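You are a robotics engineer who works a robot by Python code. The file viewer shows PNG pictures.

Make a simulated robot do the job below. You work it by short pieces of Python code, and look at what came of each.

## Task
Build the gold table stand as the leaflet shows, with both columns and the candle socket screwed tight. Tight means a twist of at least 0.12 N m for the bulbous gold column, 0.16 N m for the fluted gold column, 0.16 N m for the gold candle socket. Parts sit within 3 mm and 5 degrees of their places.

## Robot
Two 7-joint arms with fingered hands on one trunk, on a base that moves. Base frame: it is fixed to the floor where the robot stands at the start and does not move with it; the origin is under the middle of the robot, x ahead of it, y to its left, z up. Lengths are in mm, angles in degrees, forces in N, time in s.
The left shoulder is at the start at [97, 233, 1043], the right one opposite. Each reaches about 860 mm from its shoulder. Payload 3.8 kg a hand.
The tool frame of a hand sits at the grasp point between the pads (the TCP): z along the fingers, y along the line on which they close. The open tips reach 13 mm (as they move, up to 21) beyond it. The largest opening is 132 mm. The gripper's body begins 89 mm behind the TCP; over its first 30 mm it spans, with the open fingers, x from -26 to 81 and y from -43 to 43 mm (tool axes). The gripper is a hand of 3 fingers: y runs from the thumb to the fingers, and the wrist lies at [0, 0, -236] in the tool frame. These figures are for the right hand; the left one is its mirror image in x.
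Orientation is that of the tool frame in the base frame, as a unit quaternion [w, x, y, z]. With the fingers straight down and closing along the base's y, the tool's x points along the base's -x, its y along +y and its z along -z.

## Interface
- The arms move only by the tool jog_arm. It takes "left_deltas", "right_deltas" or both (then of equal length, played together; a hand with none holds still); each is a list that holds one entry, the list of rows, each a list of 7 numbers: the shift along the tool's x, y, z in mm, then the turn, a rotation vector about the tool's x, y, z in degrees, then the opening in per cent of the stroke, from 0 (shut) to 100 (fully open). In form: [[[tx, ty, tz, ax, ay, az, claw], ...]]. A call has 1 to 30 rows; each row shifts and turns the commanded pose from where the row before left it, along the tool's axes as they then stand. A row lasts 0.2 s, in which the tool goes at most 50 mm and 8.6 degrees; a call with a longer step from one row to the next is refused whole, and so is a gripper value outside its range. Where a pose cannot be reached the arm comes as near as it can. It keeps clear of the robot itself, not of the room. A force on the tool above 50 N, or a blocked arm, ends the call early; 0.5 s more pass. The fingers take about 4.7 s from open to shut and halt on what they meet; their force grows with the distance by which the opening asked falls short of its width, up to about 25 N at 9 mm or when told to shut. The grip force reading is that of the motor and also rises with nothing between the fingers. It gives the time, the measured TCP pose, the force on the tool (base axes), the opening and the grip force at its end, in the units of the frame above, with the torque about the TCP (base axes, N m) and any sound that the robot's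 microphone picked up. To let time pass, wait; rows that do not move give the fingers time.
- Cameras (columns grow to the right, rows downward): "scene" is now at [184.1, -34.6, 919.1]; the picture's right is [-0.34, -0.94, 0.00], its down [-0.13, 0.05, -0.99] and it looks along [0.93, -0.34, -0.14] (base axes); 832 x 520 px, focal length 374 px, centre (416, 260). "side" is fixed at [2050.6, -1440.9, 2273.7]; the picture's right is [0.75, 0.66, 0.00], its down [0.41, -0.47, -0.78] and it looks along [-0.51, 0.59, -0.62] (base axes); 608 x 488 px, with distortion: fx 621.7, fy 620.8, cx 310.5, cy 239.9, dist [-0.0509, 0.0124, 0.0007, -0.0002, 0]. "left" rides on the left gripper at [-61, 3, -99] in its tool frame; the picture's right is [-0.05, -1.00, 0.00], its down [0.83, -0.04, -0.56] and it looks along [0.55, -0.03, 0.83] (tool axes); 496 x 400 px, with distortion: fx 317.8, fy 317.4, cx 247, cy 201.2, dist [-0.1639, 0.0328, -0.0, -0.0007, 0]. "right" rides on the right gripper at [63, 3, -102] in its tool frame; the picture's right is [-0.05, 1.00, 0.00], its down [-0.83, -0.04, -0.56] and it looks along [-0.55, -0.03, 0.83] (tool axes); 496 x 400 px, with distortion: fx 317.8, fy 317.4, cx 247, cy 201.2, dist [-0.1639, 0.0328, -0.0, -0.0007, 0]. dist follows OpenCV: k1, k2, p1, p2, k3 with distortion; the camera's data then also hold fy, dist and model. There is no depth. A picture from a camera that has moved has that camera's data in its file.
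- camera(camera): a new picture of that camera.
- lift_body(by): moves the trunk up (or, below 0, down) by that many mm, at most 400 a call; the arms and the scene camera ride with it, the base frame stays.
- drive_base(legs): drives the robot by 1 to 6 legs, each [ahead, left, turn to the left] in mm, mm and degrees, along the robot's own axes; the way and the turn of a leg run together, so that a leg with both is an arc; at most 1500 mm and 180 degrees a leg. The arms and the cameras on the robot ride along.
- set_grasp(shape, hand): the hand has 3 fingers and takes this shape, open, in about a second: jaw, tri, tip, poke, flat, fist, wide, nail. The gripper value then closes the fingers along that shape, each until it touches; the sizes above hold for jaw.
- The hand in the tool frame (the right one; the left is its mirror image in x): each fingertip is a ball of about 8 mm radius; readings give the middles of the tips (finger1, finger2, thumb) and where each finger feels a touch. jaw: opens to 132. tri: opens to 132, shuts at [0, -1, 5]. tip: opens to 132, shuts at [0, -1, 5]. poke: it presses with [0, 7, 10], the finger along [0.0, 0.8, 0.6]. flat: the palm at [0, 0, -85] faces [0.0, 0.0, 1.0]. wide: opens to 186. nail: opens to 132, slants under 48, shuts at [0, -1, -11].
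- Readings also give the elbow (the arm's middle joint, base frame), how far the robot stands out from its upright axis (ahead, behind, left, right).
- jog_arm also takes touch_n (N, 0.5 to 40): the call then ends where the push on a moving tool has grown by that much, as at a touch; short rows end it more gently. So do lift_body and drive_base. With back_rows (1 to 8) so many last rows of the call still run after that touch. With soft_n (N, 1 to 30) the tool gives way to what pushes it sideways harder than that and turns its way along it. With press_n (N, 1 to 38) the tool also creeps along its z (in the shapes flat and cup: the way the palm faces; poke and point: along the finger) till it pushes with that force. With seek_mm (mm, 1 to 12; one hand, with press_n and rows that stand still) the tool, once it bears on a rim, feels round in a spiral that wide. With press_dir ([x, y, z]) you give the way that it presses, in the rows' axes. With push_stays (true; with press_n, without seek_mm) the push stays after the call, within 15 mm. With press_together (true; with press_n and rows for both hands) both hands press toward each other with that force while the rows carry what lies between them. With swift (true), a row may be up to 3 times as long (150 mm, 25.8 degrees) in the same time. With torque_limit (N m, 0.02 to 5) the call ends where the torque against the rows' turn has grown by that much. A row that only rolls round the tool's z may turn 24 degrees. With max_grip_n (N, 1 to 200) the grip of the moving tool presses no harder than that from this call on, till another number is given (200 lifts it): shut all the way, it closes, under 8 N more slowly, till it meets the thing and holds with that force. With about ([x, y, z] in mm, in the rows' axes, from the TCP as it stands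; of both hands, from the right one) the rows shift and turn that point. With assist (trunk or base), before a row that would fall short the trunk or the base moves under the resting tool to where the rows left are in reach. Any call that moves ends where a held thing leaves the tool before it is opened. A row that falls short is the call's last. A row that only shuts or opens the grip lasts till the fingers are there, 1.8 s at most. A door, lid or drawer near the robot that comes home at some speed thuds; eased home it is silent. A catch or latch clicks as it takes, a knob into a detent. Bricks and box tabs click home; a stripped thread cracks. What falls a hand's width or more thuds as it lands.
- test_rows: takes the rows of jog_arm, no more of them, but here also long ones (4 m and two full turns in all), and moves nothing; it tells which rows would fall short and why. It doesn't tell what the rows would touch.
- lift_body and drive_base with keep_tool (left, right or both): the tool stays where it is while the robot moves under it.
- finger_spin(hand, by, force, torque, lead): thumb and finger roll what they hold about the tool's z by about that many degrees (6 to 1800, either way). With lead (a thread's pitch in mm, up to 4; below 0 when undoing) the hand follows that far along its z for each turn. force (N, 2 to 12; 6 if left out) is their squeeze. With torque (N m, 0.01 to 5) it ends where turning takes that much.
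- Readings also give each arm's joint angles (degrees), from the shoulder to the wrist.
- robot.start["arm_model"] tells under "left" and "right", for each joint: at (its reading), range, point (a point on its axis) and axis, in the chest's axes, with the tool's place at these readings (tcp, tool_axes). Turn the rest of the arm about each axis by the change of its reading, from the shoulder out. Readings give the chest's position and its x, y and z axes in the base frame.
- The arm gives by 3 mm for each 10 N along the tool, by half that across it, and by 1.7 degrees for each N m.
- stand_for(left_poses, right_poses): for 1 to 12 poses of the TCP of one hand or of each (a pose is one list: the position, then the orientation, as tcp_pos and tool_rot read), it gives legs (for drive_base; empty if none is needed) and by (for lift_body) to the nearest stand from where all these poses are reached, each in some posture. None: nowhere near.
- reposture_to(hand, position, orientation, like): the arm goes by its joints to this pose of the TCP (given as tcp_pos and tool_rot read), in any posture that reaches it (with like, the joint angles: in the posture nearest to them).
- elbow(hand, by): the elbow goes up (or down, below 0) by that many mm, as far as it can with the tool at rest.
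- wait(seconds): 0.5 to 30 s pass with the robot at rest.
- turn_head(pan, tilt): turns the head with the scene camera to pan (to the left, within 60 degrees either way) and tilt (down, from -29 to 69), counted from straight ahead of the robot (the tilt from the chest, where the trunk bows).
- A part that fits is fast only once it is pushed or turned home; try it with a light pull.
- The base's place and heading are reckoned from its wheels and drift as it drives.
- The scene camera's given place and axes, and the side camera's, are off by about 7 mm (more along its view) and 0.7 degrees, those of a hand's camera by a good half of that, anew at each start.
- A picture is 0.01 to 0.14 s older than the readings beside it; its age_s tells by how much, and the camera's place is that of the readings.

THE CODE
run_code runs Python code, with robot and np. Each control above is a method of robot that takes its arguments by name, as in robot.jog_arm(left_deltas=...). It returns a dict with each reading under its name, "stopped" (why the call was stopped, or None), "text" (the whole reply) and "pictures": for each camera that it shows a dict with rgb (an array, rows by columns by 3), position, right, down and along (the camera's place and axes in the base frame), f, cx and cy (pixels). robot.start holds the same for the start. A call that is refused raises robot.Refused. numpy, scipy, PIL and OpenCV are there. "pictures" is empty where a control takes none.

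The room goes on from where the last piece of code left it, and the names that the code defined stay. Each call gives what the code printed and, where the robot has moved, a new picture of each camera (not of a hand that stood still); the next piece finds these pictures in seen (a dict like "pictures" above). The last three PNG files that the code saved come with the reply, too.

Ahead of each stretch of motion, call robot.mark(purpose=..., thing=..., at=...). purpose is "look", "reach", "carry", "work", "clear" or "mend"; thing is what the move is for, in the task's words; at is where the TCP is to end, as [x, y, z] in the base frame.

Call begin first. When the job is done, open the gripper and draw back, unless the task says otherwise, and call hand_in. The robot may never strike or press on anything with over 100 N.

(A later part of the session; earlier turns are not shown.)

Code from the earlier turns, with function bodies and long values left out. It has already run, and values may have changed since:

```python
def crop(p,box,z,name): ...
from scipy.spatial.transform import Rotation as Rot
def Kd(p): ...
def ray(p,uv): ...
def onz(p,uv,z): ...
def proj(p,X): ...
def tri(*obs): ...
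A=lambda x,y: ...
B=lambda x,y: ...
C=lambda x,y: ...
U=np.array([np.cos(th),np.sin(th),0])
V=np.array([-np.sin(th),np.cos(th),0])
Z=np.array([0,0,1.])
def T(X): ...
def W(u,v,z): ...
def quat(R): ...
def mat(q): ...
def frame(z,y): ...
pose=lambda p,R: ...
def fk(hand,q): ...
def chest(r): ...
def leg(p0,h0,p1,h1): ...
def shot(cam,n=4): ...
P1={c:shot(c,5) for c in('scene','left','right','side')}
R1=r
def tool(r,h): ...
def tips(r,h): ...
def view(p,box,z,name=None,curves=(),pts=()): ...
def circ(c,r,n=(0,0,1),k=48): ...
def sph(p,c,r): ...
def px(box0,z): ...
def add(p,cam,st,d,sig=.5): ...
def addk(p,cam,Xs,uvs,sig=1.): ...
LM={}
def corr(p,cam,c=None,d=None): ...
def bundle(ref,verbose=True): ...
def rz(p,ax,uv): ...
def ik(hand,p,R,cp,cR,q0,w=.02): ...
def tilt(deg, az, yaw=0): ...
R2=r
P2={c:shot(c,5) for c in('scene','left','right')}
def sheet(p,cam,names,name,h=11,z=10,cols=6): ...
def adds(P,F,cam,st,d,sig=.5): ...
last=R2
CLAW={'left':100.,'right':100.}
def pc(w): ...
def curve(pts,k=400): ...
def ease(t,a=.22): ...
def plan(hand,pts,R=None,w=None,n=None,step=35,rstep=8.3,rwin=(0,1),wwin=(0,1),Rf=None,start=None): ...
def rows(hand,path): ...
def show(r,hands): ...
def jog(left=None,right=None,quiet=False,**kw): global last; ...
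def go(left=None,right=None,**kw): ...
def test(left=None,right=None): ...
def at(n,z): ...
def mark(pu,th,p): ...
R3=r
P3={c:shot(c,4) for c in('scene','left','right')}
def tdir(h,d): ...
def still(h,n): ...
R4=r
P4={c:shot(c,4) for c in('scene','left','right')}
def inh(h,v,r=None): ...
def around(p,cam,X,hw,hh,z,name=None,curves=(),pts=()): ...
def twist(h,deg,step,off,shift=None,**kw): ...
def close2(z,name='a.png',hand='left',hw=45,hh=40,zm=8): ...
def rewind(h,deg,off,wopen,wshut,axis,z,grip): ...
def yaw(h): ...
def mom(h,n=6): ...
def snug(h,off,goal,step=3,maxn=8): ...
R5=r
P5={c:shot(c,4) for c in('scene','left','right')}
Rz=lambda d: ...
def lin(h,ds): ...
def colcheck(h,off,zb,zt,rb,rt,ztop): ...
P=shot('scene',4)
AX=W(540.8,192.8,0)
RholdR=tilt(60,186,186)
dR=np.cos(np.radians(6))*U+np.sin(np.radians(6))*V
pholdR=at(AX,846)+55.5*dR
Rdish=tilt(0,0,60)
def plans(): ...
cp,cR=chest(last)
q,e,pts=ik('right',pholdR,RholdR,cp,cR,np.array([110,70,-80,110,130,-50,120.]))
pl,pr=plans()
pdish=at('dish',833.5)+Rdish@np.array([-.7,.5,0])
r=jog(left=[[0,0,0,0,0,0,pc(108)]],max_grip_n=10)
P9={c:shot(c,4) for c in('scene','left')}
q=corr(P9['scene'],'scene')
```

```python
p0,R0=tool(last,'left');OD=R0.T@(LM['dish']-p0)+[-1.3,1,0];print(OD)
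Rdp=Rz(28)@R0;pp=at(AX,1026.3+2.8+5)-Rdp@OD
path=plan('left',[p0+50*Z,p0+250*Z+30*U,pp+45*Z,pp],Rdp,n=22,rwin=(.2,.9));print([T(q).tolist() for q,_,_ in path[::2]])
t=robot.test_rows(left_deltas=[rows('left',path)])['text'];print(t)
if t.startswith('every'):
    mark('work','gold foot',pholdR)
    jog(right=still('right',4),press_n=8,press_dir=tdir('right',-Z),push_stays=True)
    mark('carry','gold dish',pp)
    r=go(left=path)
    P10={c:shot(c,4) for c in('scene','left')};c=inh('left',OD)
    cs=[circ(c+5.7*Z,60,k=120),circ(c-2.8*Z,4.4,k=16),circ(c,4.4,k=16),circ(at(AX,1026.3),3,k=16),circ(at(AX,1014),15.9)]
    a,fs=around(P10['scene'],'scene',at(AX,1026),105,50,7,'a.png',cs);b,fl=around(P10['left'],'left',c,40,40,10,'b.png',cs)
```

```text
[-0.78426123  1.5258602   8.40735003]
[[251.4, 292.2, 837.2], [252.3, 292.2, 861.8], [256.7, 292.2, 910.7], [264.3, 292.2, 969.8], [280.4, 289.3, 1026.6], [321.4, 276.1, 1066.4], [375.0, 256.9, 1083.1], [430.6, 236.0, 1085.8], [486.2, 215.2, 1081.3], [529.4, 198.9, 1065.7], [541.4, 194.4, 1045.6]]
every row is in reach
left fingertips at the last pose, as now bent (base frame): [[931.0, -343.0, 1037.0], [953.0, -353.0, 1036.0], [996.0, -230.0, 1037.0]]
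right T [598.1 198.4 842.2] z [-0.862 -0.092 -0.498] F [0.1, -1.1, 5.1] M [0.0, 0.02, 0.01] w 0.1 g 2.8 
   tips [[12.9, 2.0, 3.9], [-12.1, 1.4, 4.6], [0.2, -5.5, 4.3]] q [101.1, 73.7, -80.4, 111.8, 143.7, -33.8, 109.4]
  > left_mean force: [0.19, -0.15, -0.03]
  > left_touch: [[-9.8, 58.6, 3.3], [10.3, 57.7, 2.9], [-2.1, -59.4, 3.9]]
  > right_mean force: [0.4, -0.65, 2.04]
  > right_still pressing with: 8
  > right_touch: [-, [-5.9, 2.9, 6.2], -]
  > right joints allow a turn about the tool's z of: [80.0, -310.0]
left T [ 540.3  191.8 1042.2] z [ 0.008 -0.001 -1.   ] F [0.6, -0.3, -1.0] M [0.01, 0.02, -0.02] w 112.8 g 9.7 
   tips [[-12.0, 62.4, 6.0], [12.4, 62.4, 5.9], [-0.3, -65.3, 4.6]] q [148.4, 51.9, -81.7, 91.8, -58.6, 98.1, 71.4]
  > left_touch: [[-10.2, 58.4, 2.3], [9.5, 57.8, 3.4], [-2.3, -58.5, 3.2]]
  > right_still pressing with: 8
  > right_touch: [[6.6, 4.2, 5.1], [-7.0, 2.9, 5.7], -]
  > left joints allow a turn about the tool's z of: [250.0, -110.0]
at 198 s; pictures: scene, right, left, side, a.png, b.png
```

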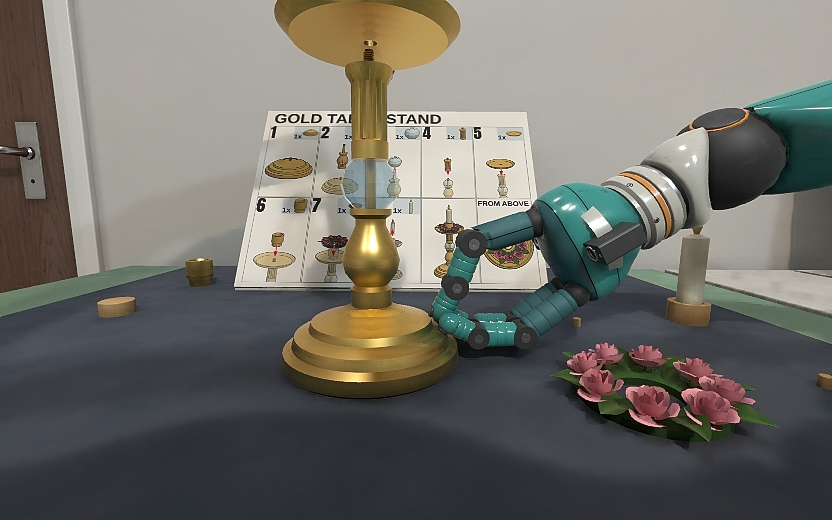

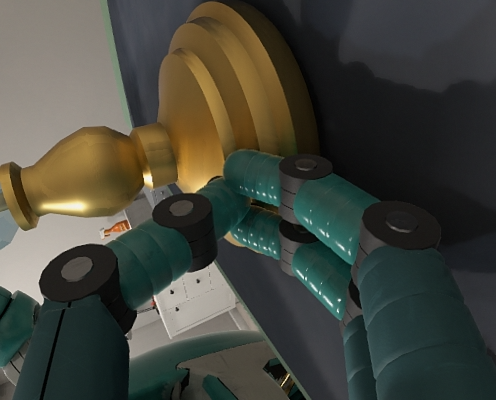

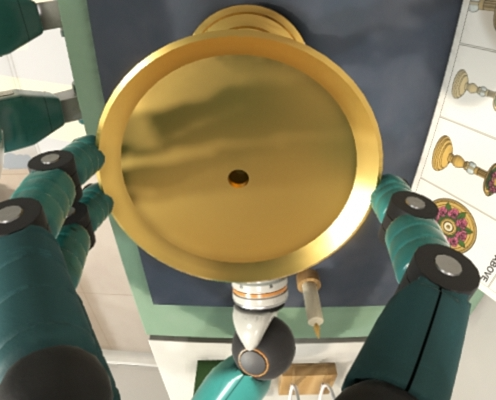

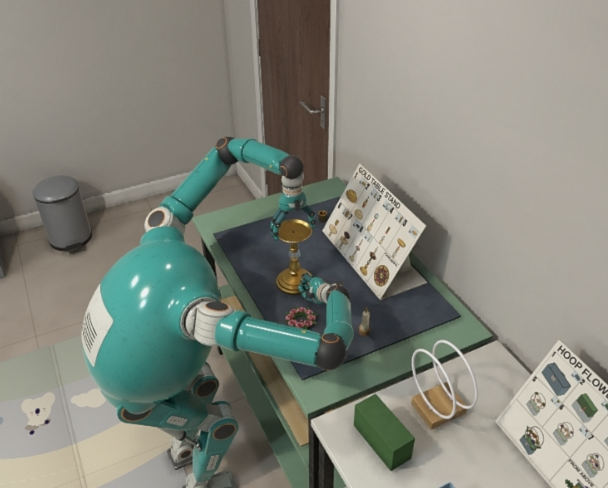

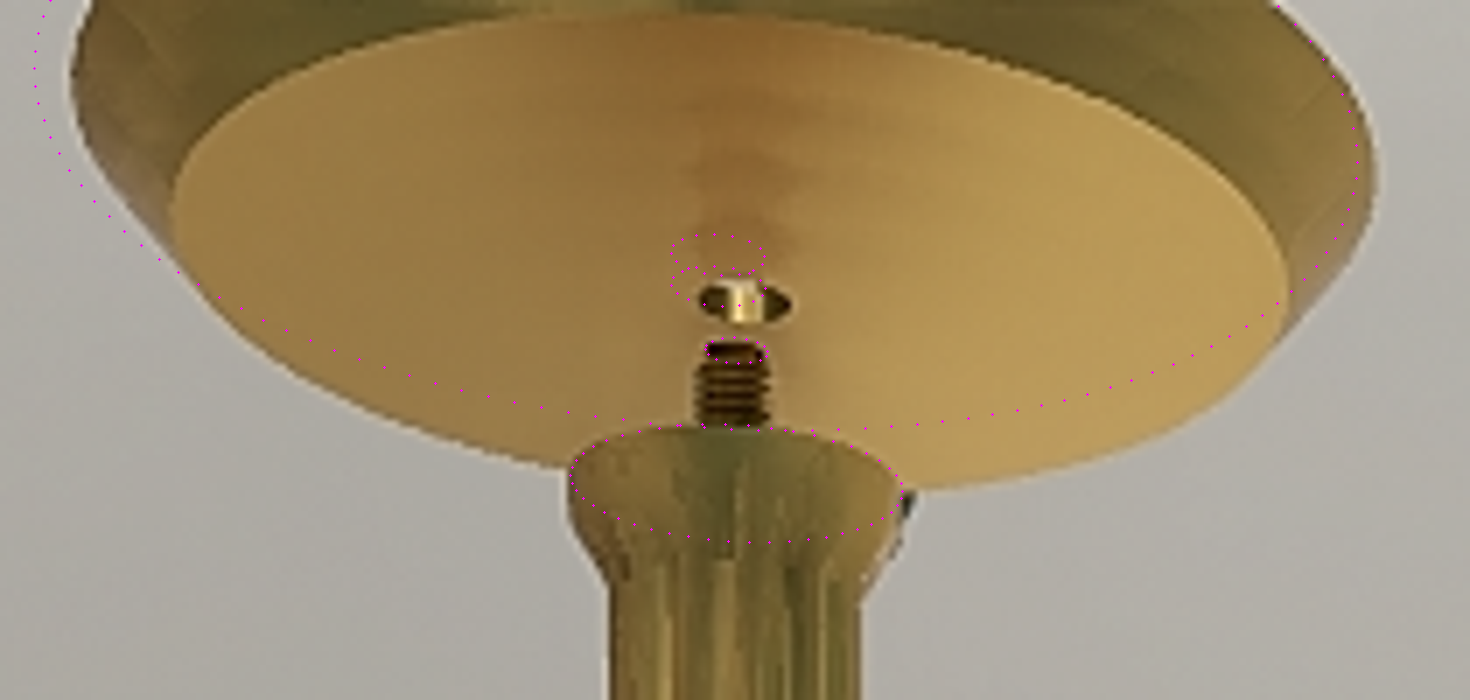

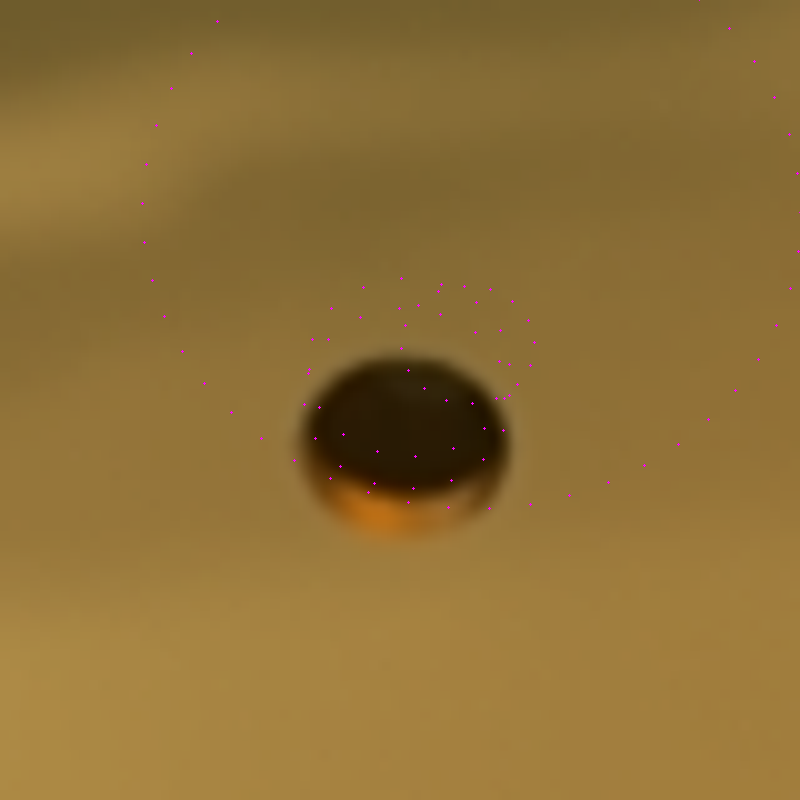

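```python
qs=corr(P10['scene'],'scene');ql=corr(P10['left'],'left')
H,e=tri((qs,fs(745,302)),(ql,fl(407,409)));print('hole',T(H),e,rz(qs,H,fs(697,302)))
print('stud',rz(qs,AX,fs(735,352)),rz(qs,AX,fs(567,478)),rz(qs,AX,fs(903,490)))
for P_,r_ in((P1,R1),(P2,R2),(P3,R3),(P4,R4),(P5,R5),(P10,last)):
    p,R=tool(r_,'left');print((R.T@(P_['left']['position']-p)).round(1),end=' ')
    if 'right' in P_: p,R=tool(r_,'right');print((R.T@(P_['right']['position']-p)).round(1))
view(ql,(170,0,330,60),9,'a.png',[circ(at(AX,819.8),64.2,k=160),circ(at(AX,830),56,k=160),circ(at(AX,838),44.6,k=160)])
Pr=shot('right',4);view(corr(Pr,'right'),(0,0,340,260),4,'b.png',[circ(at(AX,819.8),64.2,k=120),circ(at(AX,849.6),15),circ(at(AX,920.3),14.7)]);
```

```text
hole [ 542.2  190.2 1029.7] [0.1, 0.1] (-4.7, 1029.3)
stud (-0.2, 1026.2) (-16.3, 1013.7) (15.9, 1014.2)
[-59.5   2.5 -97.5] [  62.8    3.6 -101.7]
[-59.    2.1 -98.4] [  62.2    4.3 -102.7]
[-59.5   2.7 -98.2] [  63.3    3.7 -102.3]
[-60.3   3.2 -97.8] [  63.8    3.1 -101.4]
[-61.5   3.6 -99.4] [  62.7    2.3 -102.5]
[-57.6   3.8 -99.8]
at 198 s; pictures: a.png, b.png
```

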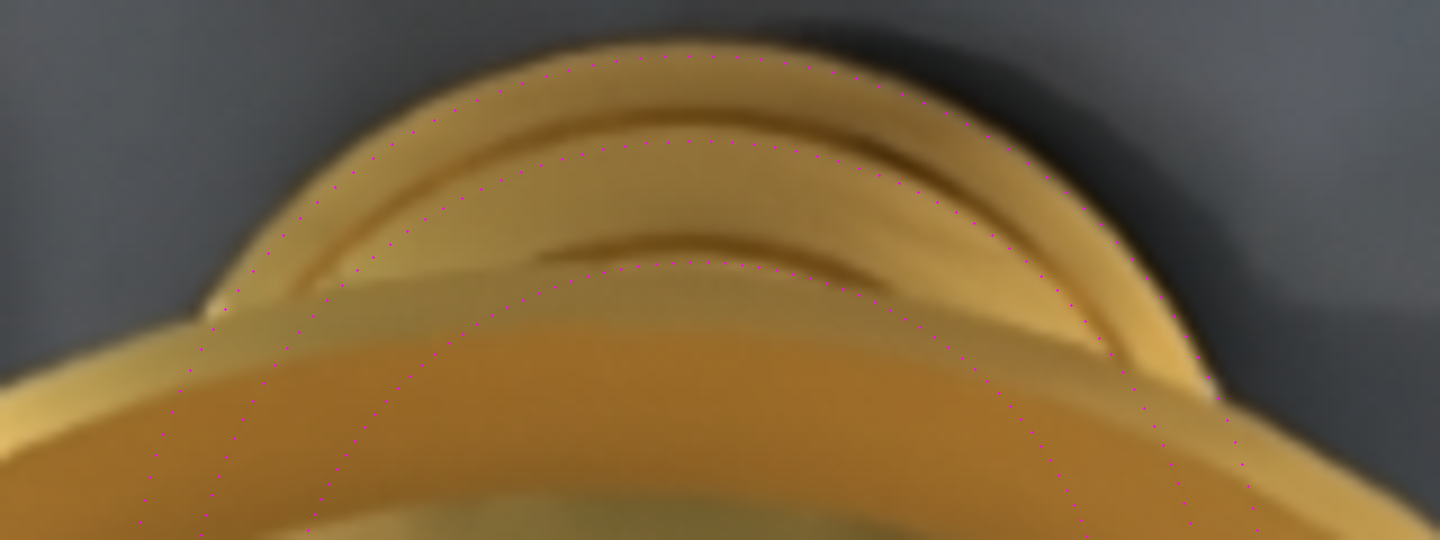

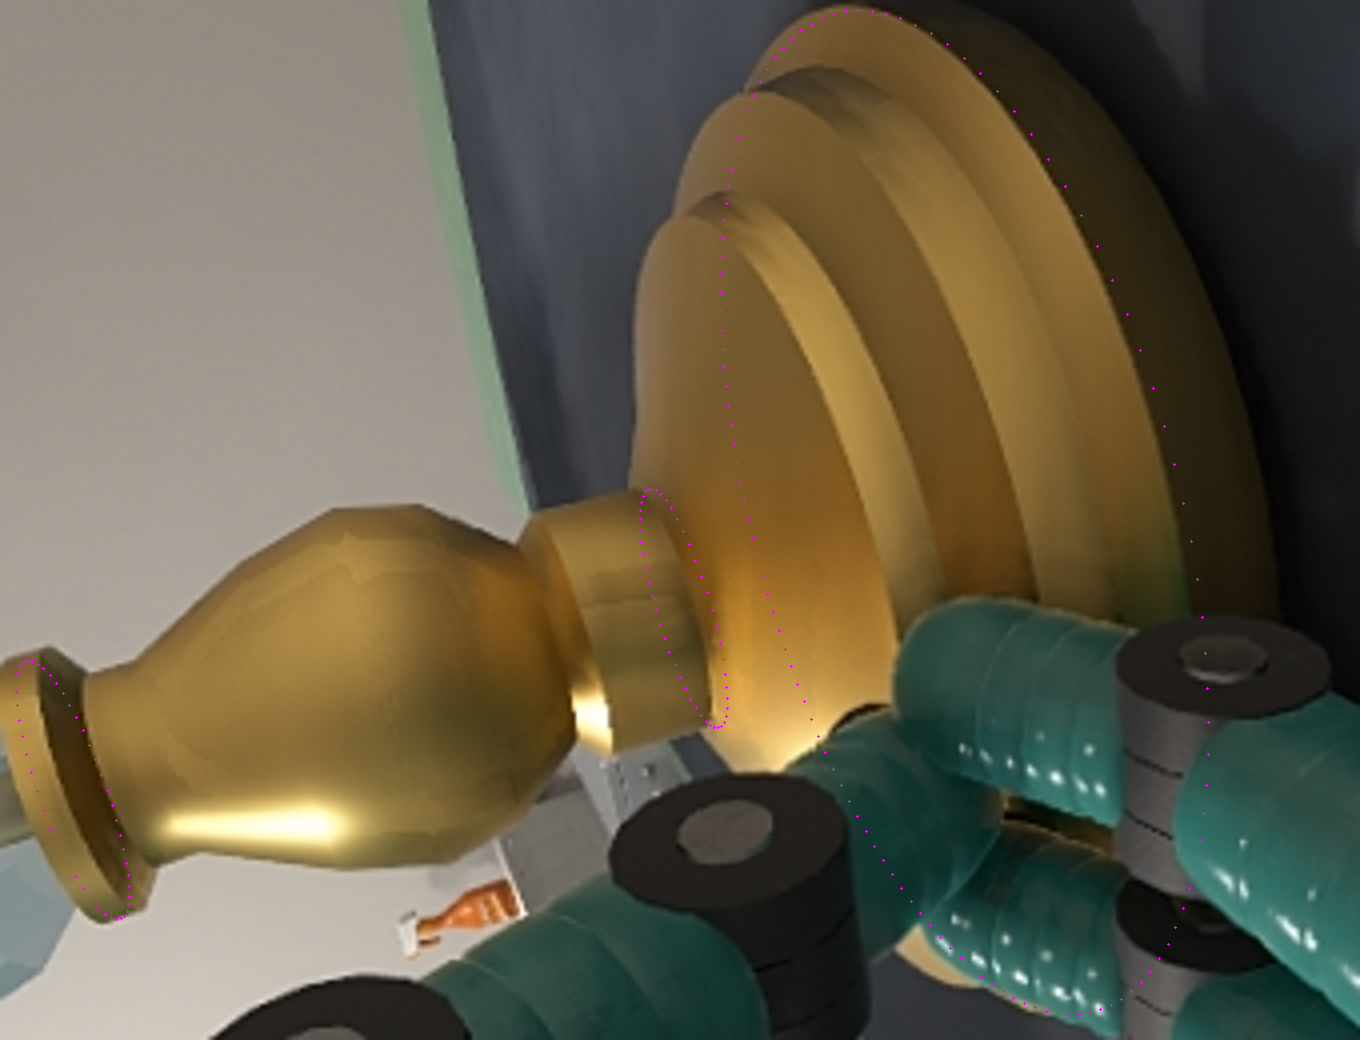

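```python
mark('carry','gold dish',pp-16*Z)
r=jog(left=lin('left',[-1.3*U+2.1*V-.5*Z,-2*Z,-2.5*Z,-3*Z,-3*Z,-2.5*Z,-1.5*Z,-1*Z]),touch_n=2.5)
P10={c:shot(c,4) for c in('scene','left')};c=inh('left',OD)
a,fs=around(P10['scene'],'scene',at(AX,1020),105,50,7,'a.png');b,fl=around(P10['left'],'left',c,40,40,10,'b.png')
```

```text
left T [ 540.   195.4 1037.4] z [ 0.009 -0.002 -1.   ] F [-0.4, -1.6, -1.5] M [0.02, -0.04, -0.03] w 112.8 g 9.6 
   tips [[-11.8, 63.7, 6.4], [11.9, 64.1, 5.2], [0.1, -65.0, 4.2]] q [147.7, 52.1, -81.8, 92.1, -59.2, 97.6, 71.2]
  > left_touch: [[-9.8, 57.6, 3.1], [9.9, 57.4, 2.4], [-2.3, -59.5, 2.7]]
  > right_still pressing with: 8
  > right_touch: [[6.9, 3.0, 6.2], [-7.2, 2.6, 5.5], -]
  > left joints allow a turn about the tool's z of: [250.0, -110.0]
  > stopped in row 5 (left hand): the force on the tool changed by as much as was asked; the commanded pose now lies on the row's line, as far along as the tool got
at 199 s; pictures: scene, left, side, a.png, b.png
```

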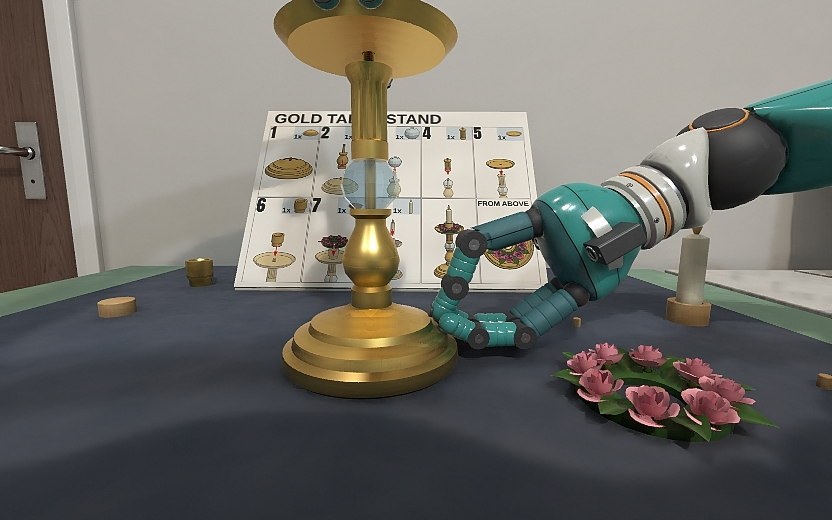

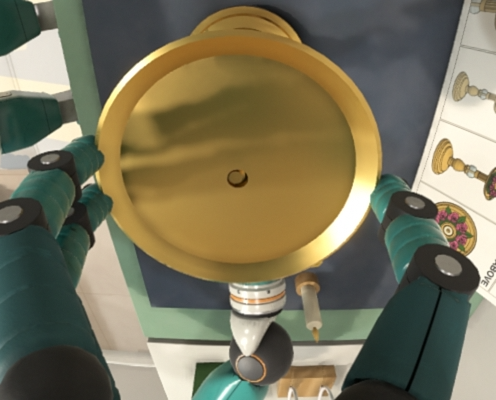

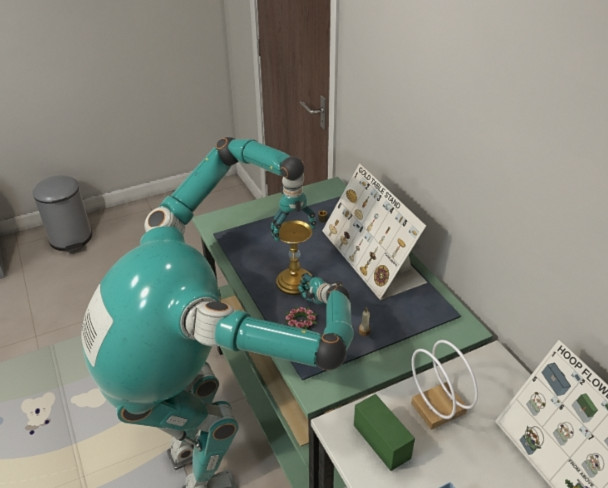

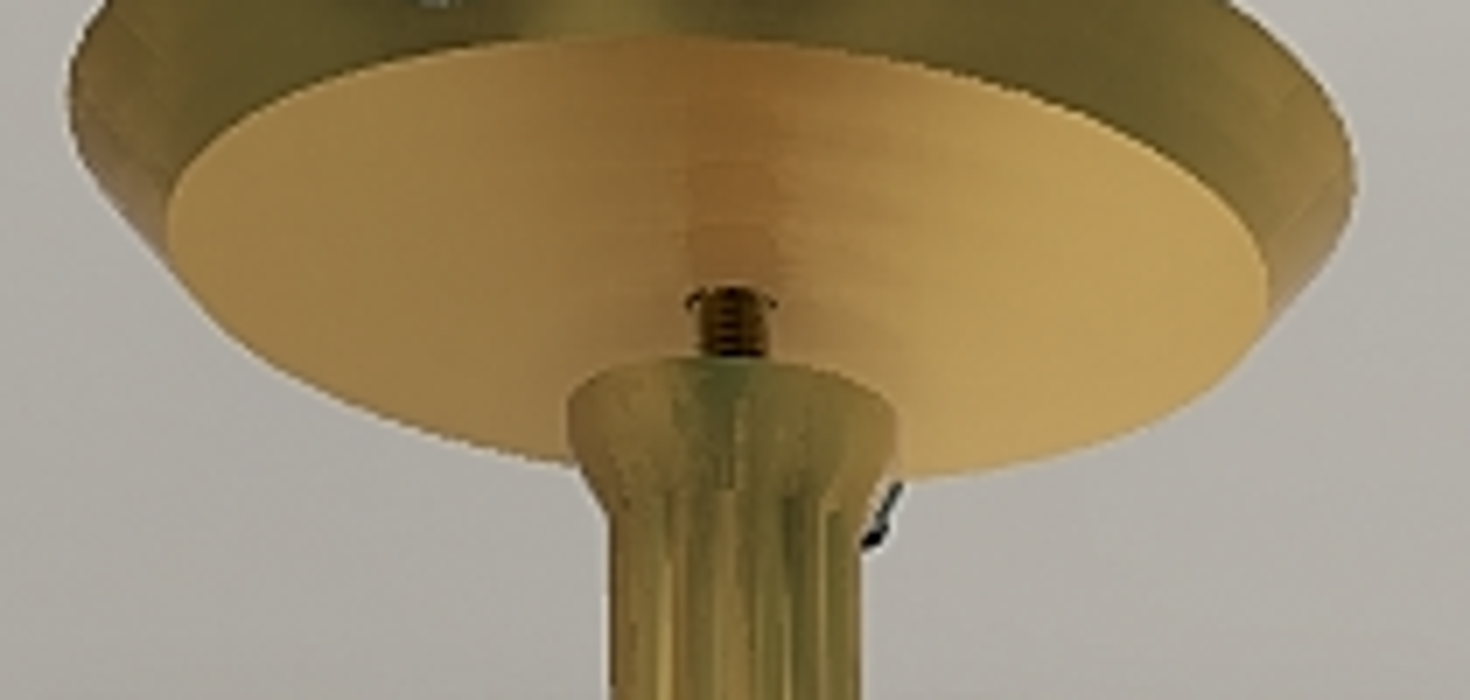

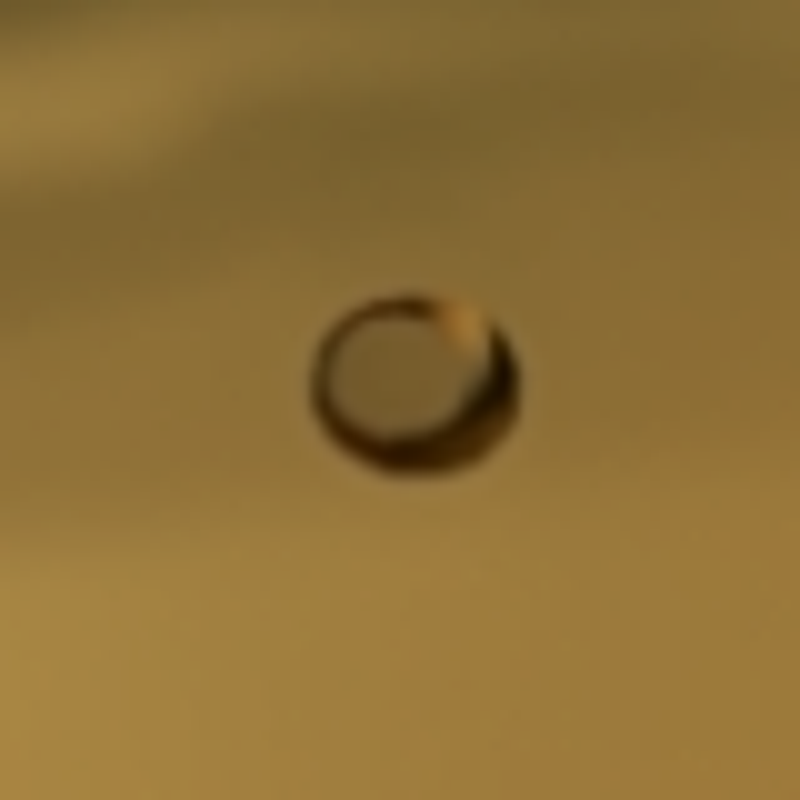

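```python
r=jog(left=lin('left',[-1.1*V+.2*U-1*Z,-3*Z,-3*Z,-2*Z,-1*Z,-1*Z]),touch_n=3)
P10={c:shot(c,4) for c in('scene','left')};c=inh('left',OD)
a,fs=around(P10['scene'],'scene',at(AX,1020),105,50,7,'a.png',[circ(at(AX,1014),52,k=120)]);b,fl=around(P10['left'],'left',c,40,40,10,'b.png')
```

```text
left T [ 540.3  193.8 1026.1] z [ 0.009 -0.002 -1.   ] F [-0.5, 0.8, -1.3] M [0.01, -0.01, 0.02] w 112.8 g 9.8 
   tips [[-11.8, 63.7, 6.4], [11.9, 64.1, 5.2], [0.1, -65.0, 4.2]] q [146.8, 52.4, -82.0, 93.7, -59.8, 96.4, 71.9]
  > left_touch: [[-10.1, 58.2, 2.6], [10.2, 58.7, 2.5], [-2.5, -59.2, 2.8]]
  > right_still pressing with: 8
  > right_touch: [[7.5, 3.0, 5.4], [-6.5, 2.8, 5.3], -]
  > left joints allow a turn about the tool's z of: [250.0, -110.0]
at 201 s; pictures: scene, left, side, a.png, b.png
```

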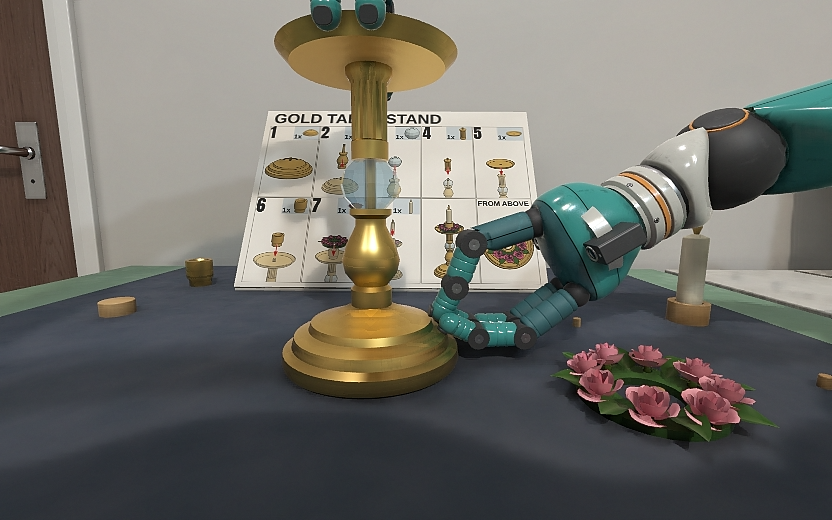

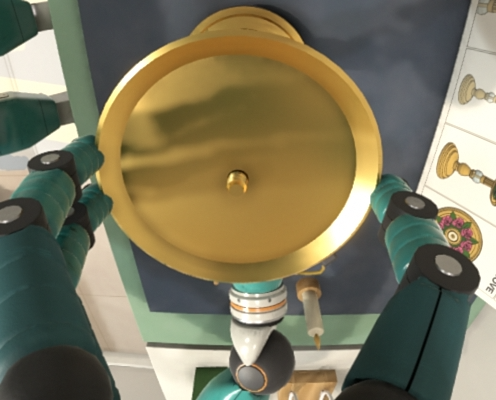

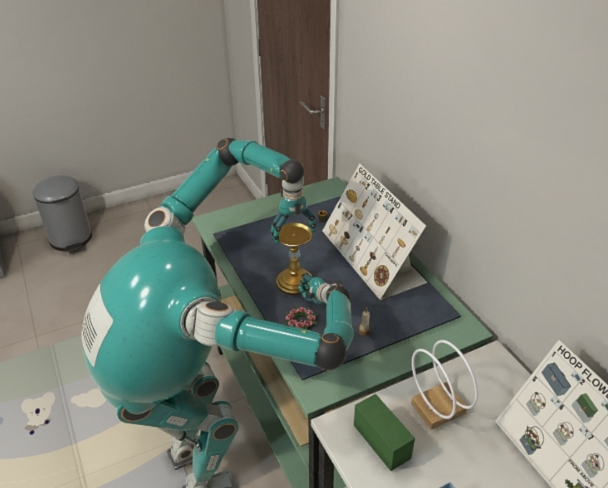

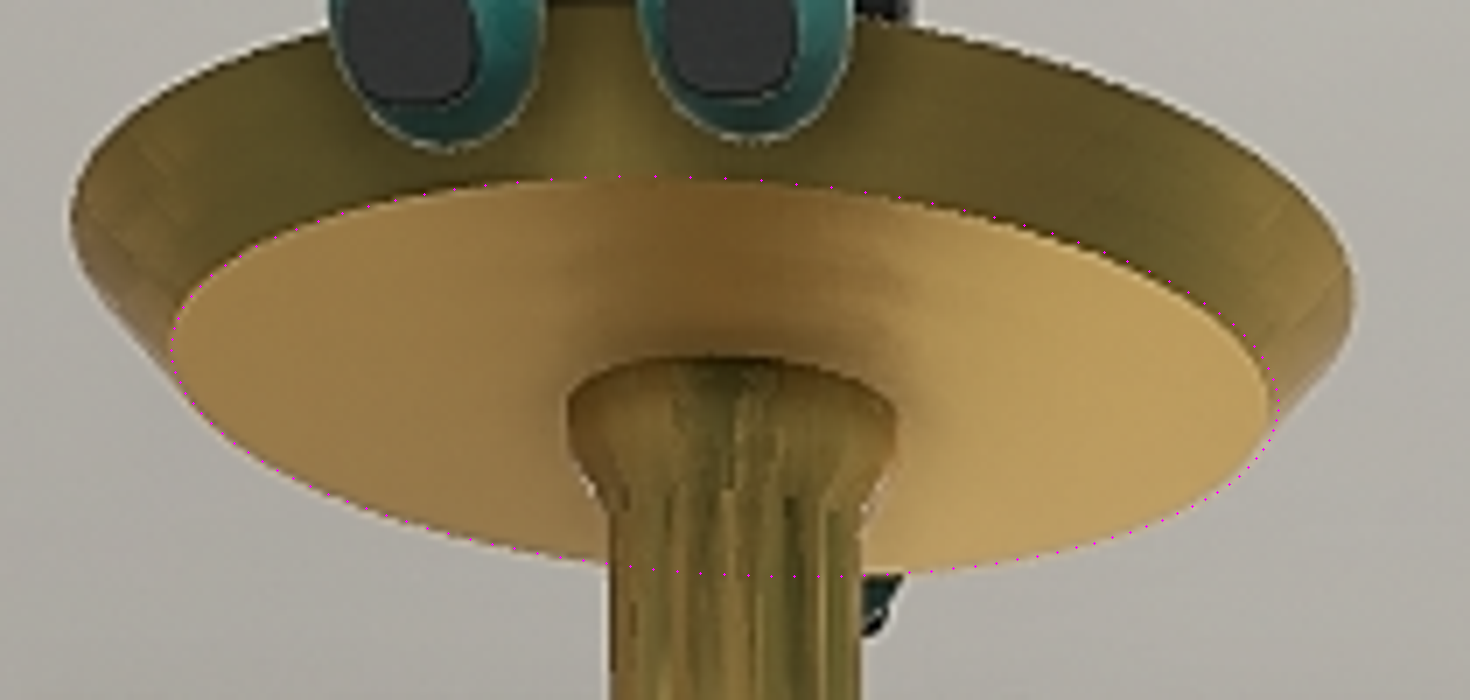

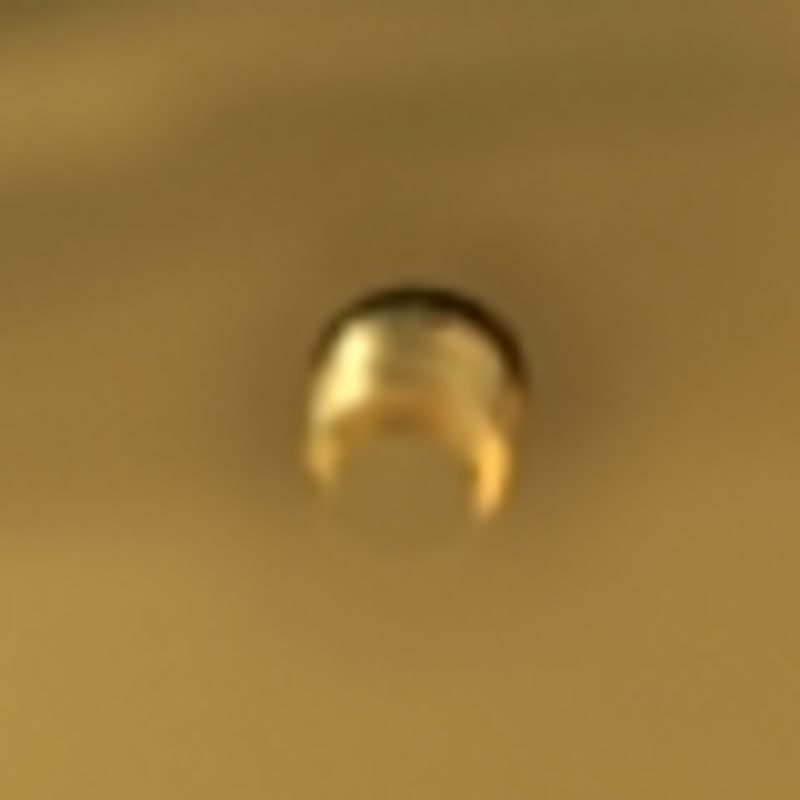

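```python
Rs=tilt(0,0,118);OS=np.array([0,1.2,0]);pg=at('sock',841)-Rs@OS;p0=tool(last,'left')[0]
def mk():
    p0=tool(last,'left')[0]
    return plan('left',[p0+40*Z,p0+55*Z-60*U,W(255,290,1040),pg+130*Z-5*U,pg+38*Z],Rs,w=50,n=24,rwin=(.25,.85),wwin=(.2,.82))
t=robot.test_rows(left_deltas=[rows('left',mk())])['text'];print(t,[T(q).tolist() for q,_,_ in mk()[:8]])
if t.startswith('every'):
    mark('clear','gold dish',p0+40*Z)
    jog(left=[[0,0,.4,0,0,0,CLAW['left']],[0,0,0,0,0,0,100]],quiet=True)
    mark('reach','gold candle socket',pg)
    r=go(left=mk())
    P11={c:shot(c,4) for c in('scene','left')}
    cs=[circ(LM['sock'],16.8),circ(at('sock',807.7),13.6)]
    a,fs=around(P11['scene'],'scene',at('sock',850),45,45,9,'a.png',cs);b,fl=around(P11['left'],'left',at('sock',835),60,60,7,'b.png',cs)
```

```text
left hand would fall short: row 19 (row 19: the arm is stretched; short by 11.0 mm and 1.0 degrees; no clear posture reaches the last pose from here; it does with the base 100.0 mm ahead and 0.0 to the left; it does with the tool turned by [15.0, 1.0, 0.0] degrees about the base axes; with assist the robot looks for a place from which the rows are in reach)
left fingertips at the last pose, as now bent (base frame): [[799.0, -17.0, 873.0], [822.0, -14.0, 873.0], [799.0, 113.0, 875.0]] [[540.3, 193.8, 1028.9], [539.6, 193.8, 1037.3], [536.3, 193.8, 1051.0], [524.9, 193.8, 1066.8], [501.3, 194.6, 1075.1], [472.7, 201.6, 1075.1], [444.6, 211.1, 1072.5], [417.0, 221.6, 1068.8]]
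at 201 s; pictures: scene, side
```

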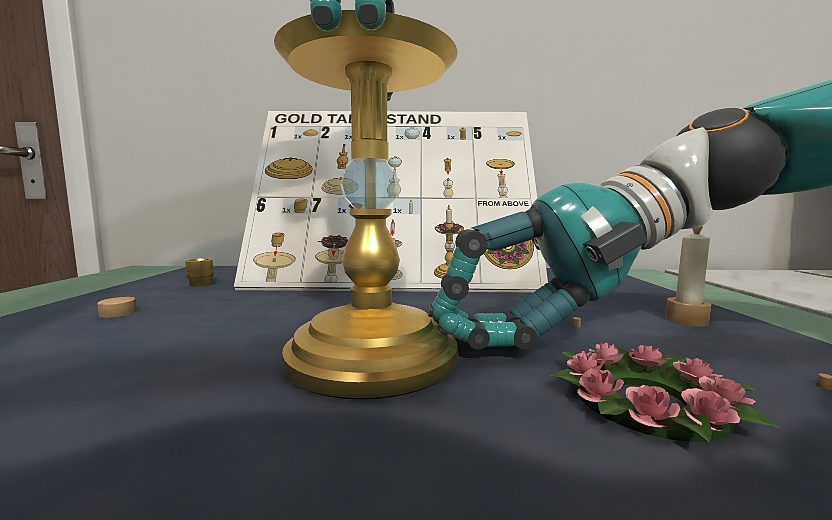

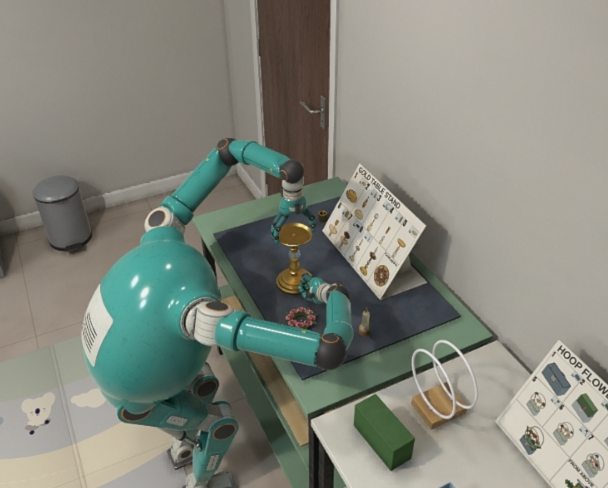

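```python
for lean in(0,2,4,6):
  for dz in(0,20,40):
    R_=tilt(lean,100,118);p_=at('sock',836+dz)-R_@np.array([0,1.2,5])
    pth=plan('left',[p0+40*Z,p0+55*Z-60*U,W(255,290,1000),p_+10*Z-30*V,p_],R_,w=50,n=24,rwin=(.25,.85))
    print(lean,dz,robot.test_rows(left_deltas=[rows('left',pth)])['text'].split('\n')[0][:330])
cp,cR=chest(last);print(ik('left',pg,Rs,cp,cR,np.array([113,53,-67,42,-93,95,40.]))[:2])
```

```text
0 0 every row is in reach
0 20 left hand would fall short: row 24 (row 24: the arm is stretched; short by 4.0 mm and 0.0 degrees; the last pose is in reach with the trunk moved by -50.0 mm; with assist the robot looks for a place from which the rows are in reach)
0 40 left hand would fall short: row 23 (row 23: the arm is stretched; short by 4.0 mm and 0.0 degrees; no clear posture reaches the last pose from here; it does with the base 100.0 mm ahead and 0.0 to the left; it does with the tool turned by [15.0, 1.0, 0.0] degrees about the base axes; with assist the robot looks for a place from 
2 0 every row is in reach
2 20 every row is in reach
2 40 every row is in reach
4 0 every row is in reach
4 20 every row is in reach
4 40 every row is in reach
6 0 every row is in reach
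6 20 every row is in reach
6 40 every row is in reach
(array([118.59889595,  38.80949797, -70.6724619 ,  11.16332782,
       -93.93287408,  93.61094191,  25.49898064]), np.float64(1.3842553353314837))
at 201 s; pictures: scene, side
```

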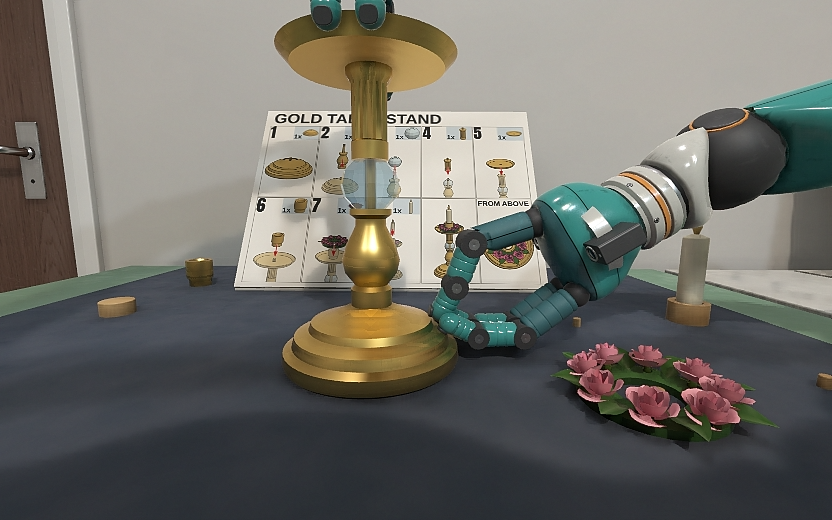

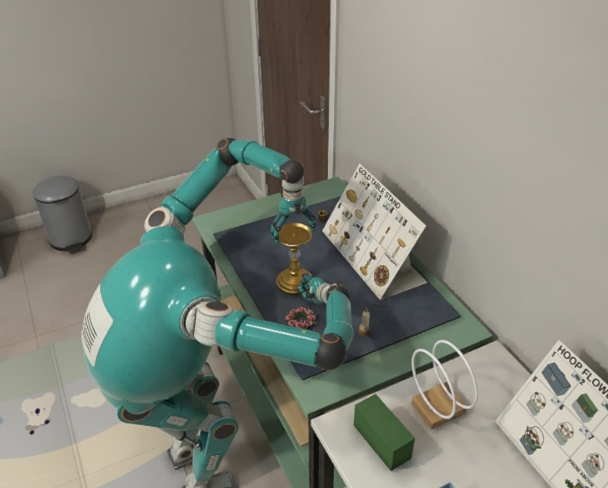

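```python
Rs=tilt(1.5,100,118);Rs0=tilt(6,100,118);pg=at('sock',836)-Rs@np.array([0,1.2,5])
def mk():
    p0=tool(last,'left')[0]
    return plan('left',[p0+40*Z,p0+55*Z-60*U,W(255,290,1030),pg+100*Z-5*U-15*V,pg+36*Z-2*V],Rs0,w=50,n=24,rwin=(.25,.8),wwin=(.2,.82))
t=robot.test_rows(left_deltas=[rows('left',mk())])['text'];print(t)
if t.startswith('every'):
    mark('clear','gold dish',p0+40*Z)
    jog(left=[[0,0,.4,0,0,0,CLAW['left']],[0,0,0,0,0,0,100]],quiet=True)
    mark('reach','gold candle socket',pg)
    r=go(left=mk())
    P11={c:shot(c,4) for c in('scene','left')}
    cs=[circ(LM['sock'],16.8),circ(at('sock',807.7),13.6)]
    a,fs=around(P11['scene'],'scene',at('sock',850),45,45,9,'a.png',cs);b,fl=around(P11['left'],'left',at('sock',835),60,60,7,'b.png',cs)
```

```text
every row is in reach
left fingertips at the last pose, as now bent (base frame): [[798.0, -18.0, 865.0], [822.0, -15.0, 865.0], [798.0, 111.0, 879.0]]
left T [260.7 440.  877.6] z [-0.022  0.102 -0.995] F [0.1, 0.4, 0.3] M [-0.01, 0.02, 0.0] w 49.9 g 0.0 
   tips [[-11.8, 33.6, 5.8], [12.0, 33.2, 5.2], [-0.5, -34.1, 4.7]] q [123.4, 53.9, -89.0, 40.8, -78.4, 86.2, 40.6]
  > right_still pressing with: 8
  > right_touch: [[7.0, 2.4, 5.9], [-7.0, 2.7, 5.7], -]
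  > left joints allow a turn about the tool's z of: [210.0, -130.0]
at 207 s; pictures: scene, left, side, a.png, b.png
```

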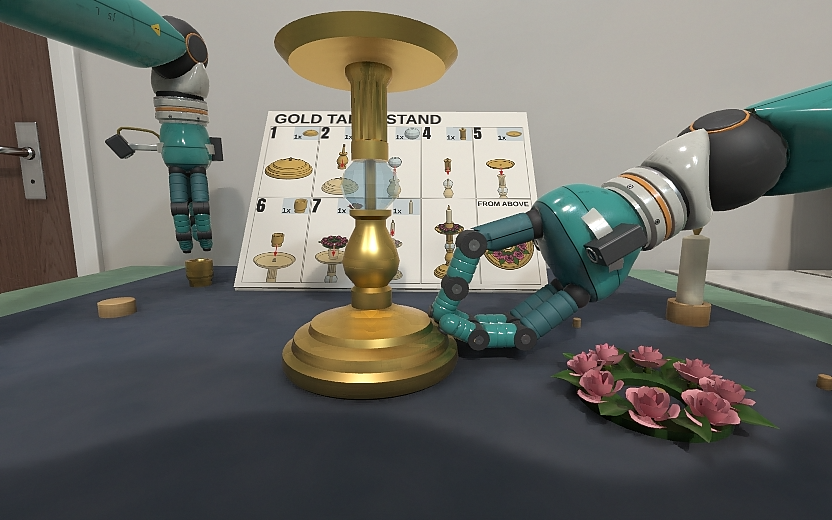

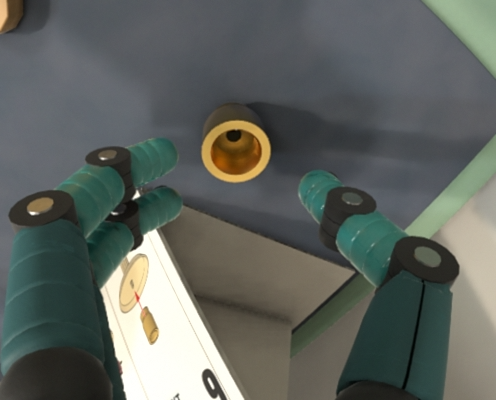

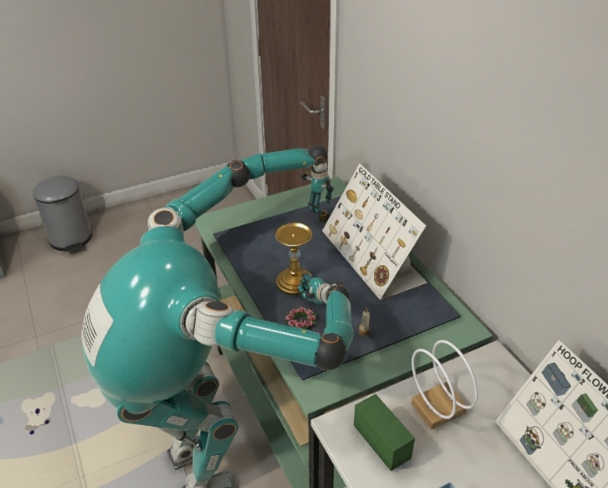

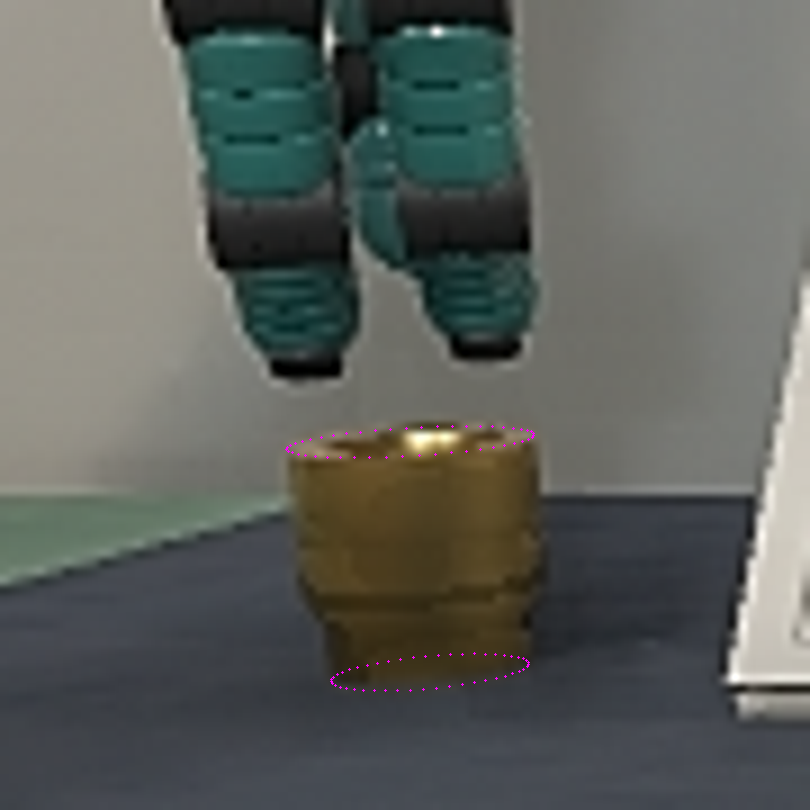

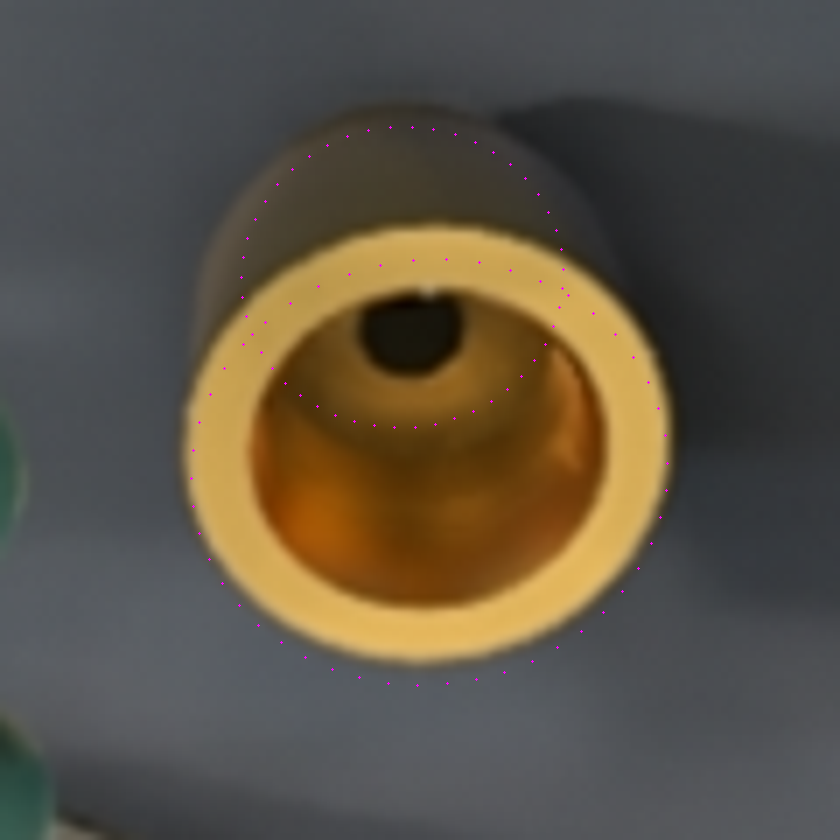

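```python
MOUNT={}
for h,L in(('left',((P1,R1),(P2,R2),(P3,R3),(P4,R4),(P5,R5),(P11,last))),('right',((P1,R1),(P2,R2),(P3,R3),(P4,R4),(P5,R5)))):
    os_,Ms=[],[]
    for P_,r_ in L:
        p,R=tool(r_,h);c=P_[h];os_.append(R.T@(c['position']-p));Ms.append(R.T@np.stack([c['right'],c['down'],c['along']],1))
    MOUNT[h]=(np.mean(os_,0),Rot.from_matrix(Ms).mean().as_matrix());print(h,MOUNT[h][0].round(1))
def rel(pic,h,r=None):
    p,R=tool(r or last,h);M=R@MOUNT[h][1];q=dict(pic);q.update(position=p+R@MOUNT[h][0],right=M[:,0],down=M[:,1],along=M[:,2]);return corr(q,h)
q=rel(P11['left'],'left');S=onz(q,fl(428,444),844.7);print(T(S),T(LM['sock']),rz(q,S,fl(250,445)),rz(q,S,fl(184,445)),rz(q,S,fl(411,328)))
pg=at(S,836)-Rs@np.array([0,1.2,5])
path=plan('left',[pg],Rs,w=42,n=6,rwin=(.3,1),wwin=(.6,1));t=robot.test_rows(left_deltas=[rows('left',path)])['text'];print(t)
if t.startswith('every'):
    go(left=path)
    P=shot('left',3);q=rel(P,'left');p,R=tool(last,'left');print(R.T@(at(S,836)-p))
    view(q,(150,110,330,260),6,'a.png',[circ(S,17),circ(inh('left',[0,1.2,5])+8.7*Z,17,k=12)])
```

```text
left [-60.1   3.  -98.2]
right [  63.     3.4 -102.1]
[258.3 439.7 844.7] [260.7 440.1 844.7] (12.4, 845.3) (16.9, 847.6) (0.0, 824.4)
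every row is in reach
left fingertips at the last pose, as now bent (base frame): [[793.0, 14.0, 834.0], [817.0, 16.0, 835.0], [799.0, 82.0, 837.0]]
left T [257.5 441.3 840.8] z [-0.004  0.027 -1.   ] F [-0.5, -0.6, -0.5] M [0.0, 0.02, 0.0] w 43.0 g 0.0 
   tips [[-11.8, 28.9, 5.1], [12.4, 28.2, 5.1], [0.9, -29.7, 3.5]] q [119.9, 45.4, -88.5, 23.6, -76.6, 89.0, 31.4]
  > right_still pressing with: 8
  > right_touch: [[7.1, 3.4, 6.4], [-7.1, 2.8, 5.0], -]
  > left joints allow a turn about the tool's z of: [200.0, -150.0]
[-0.04930528  1.96924973  4.75093321]
at 210 s; pictures: scene, left, side, a.png
```

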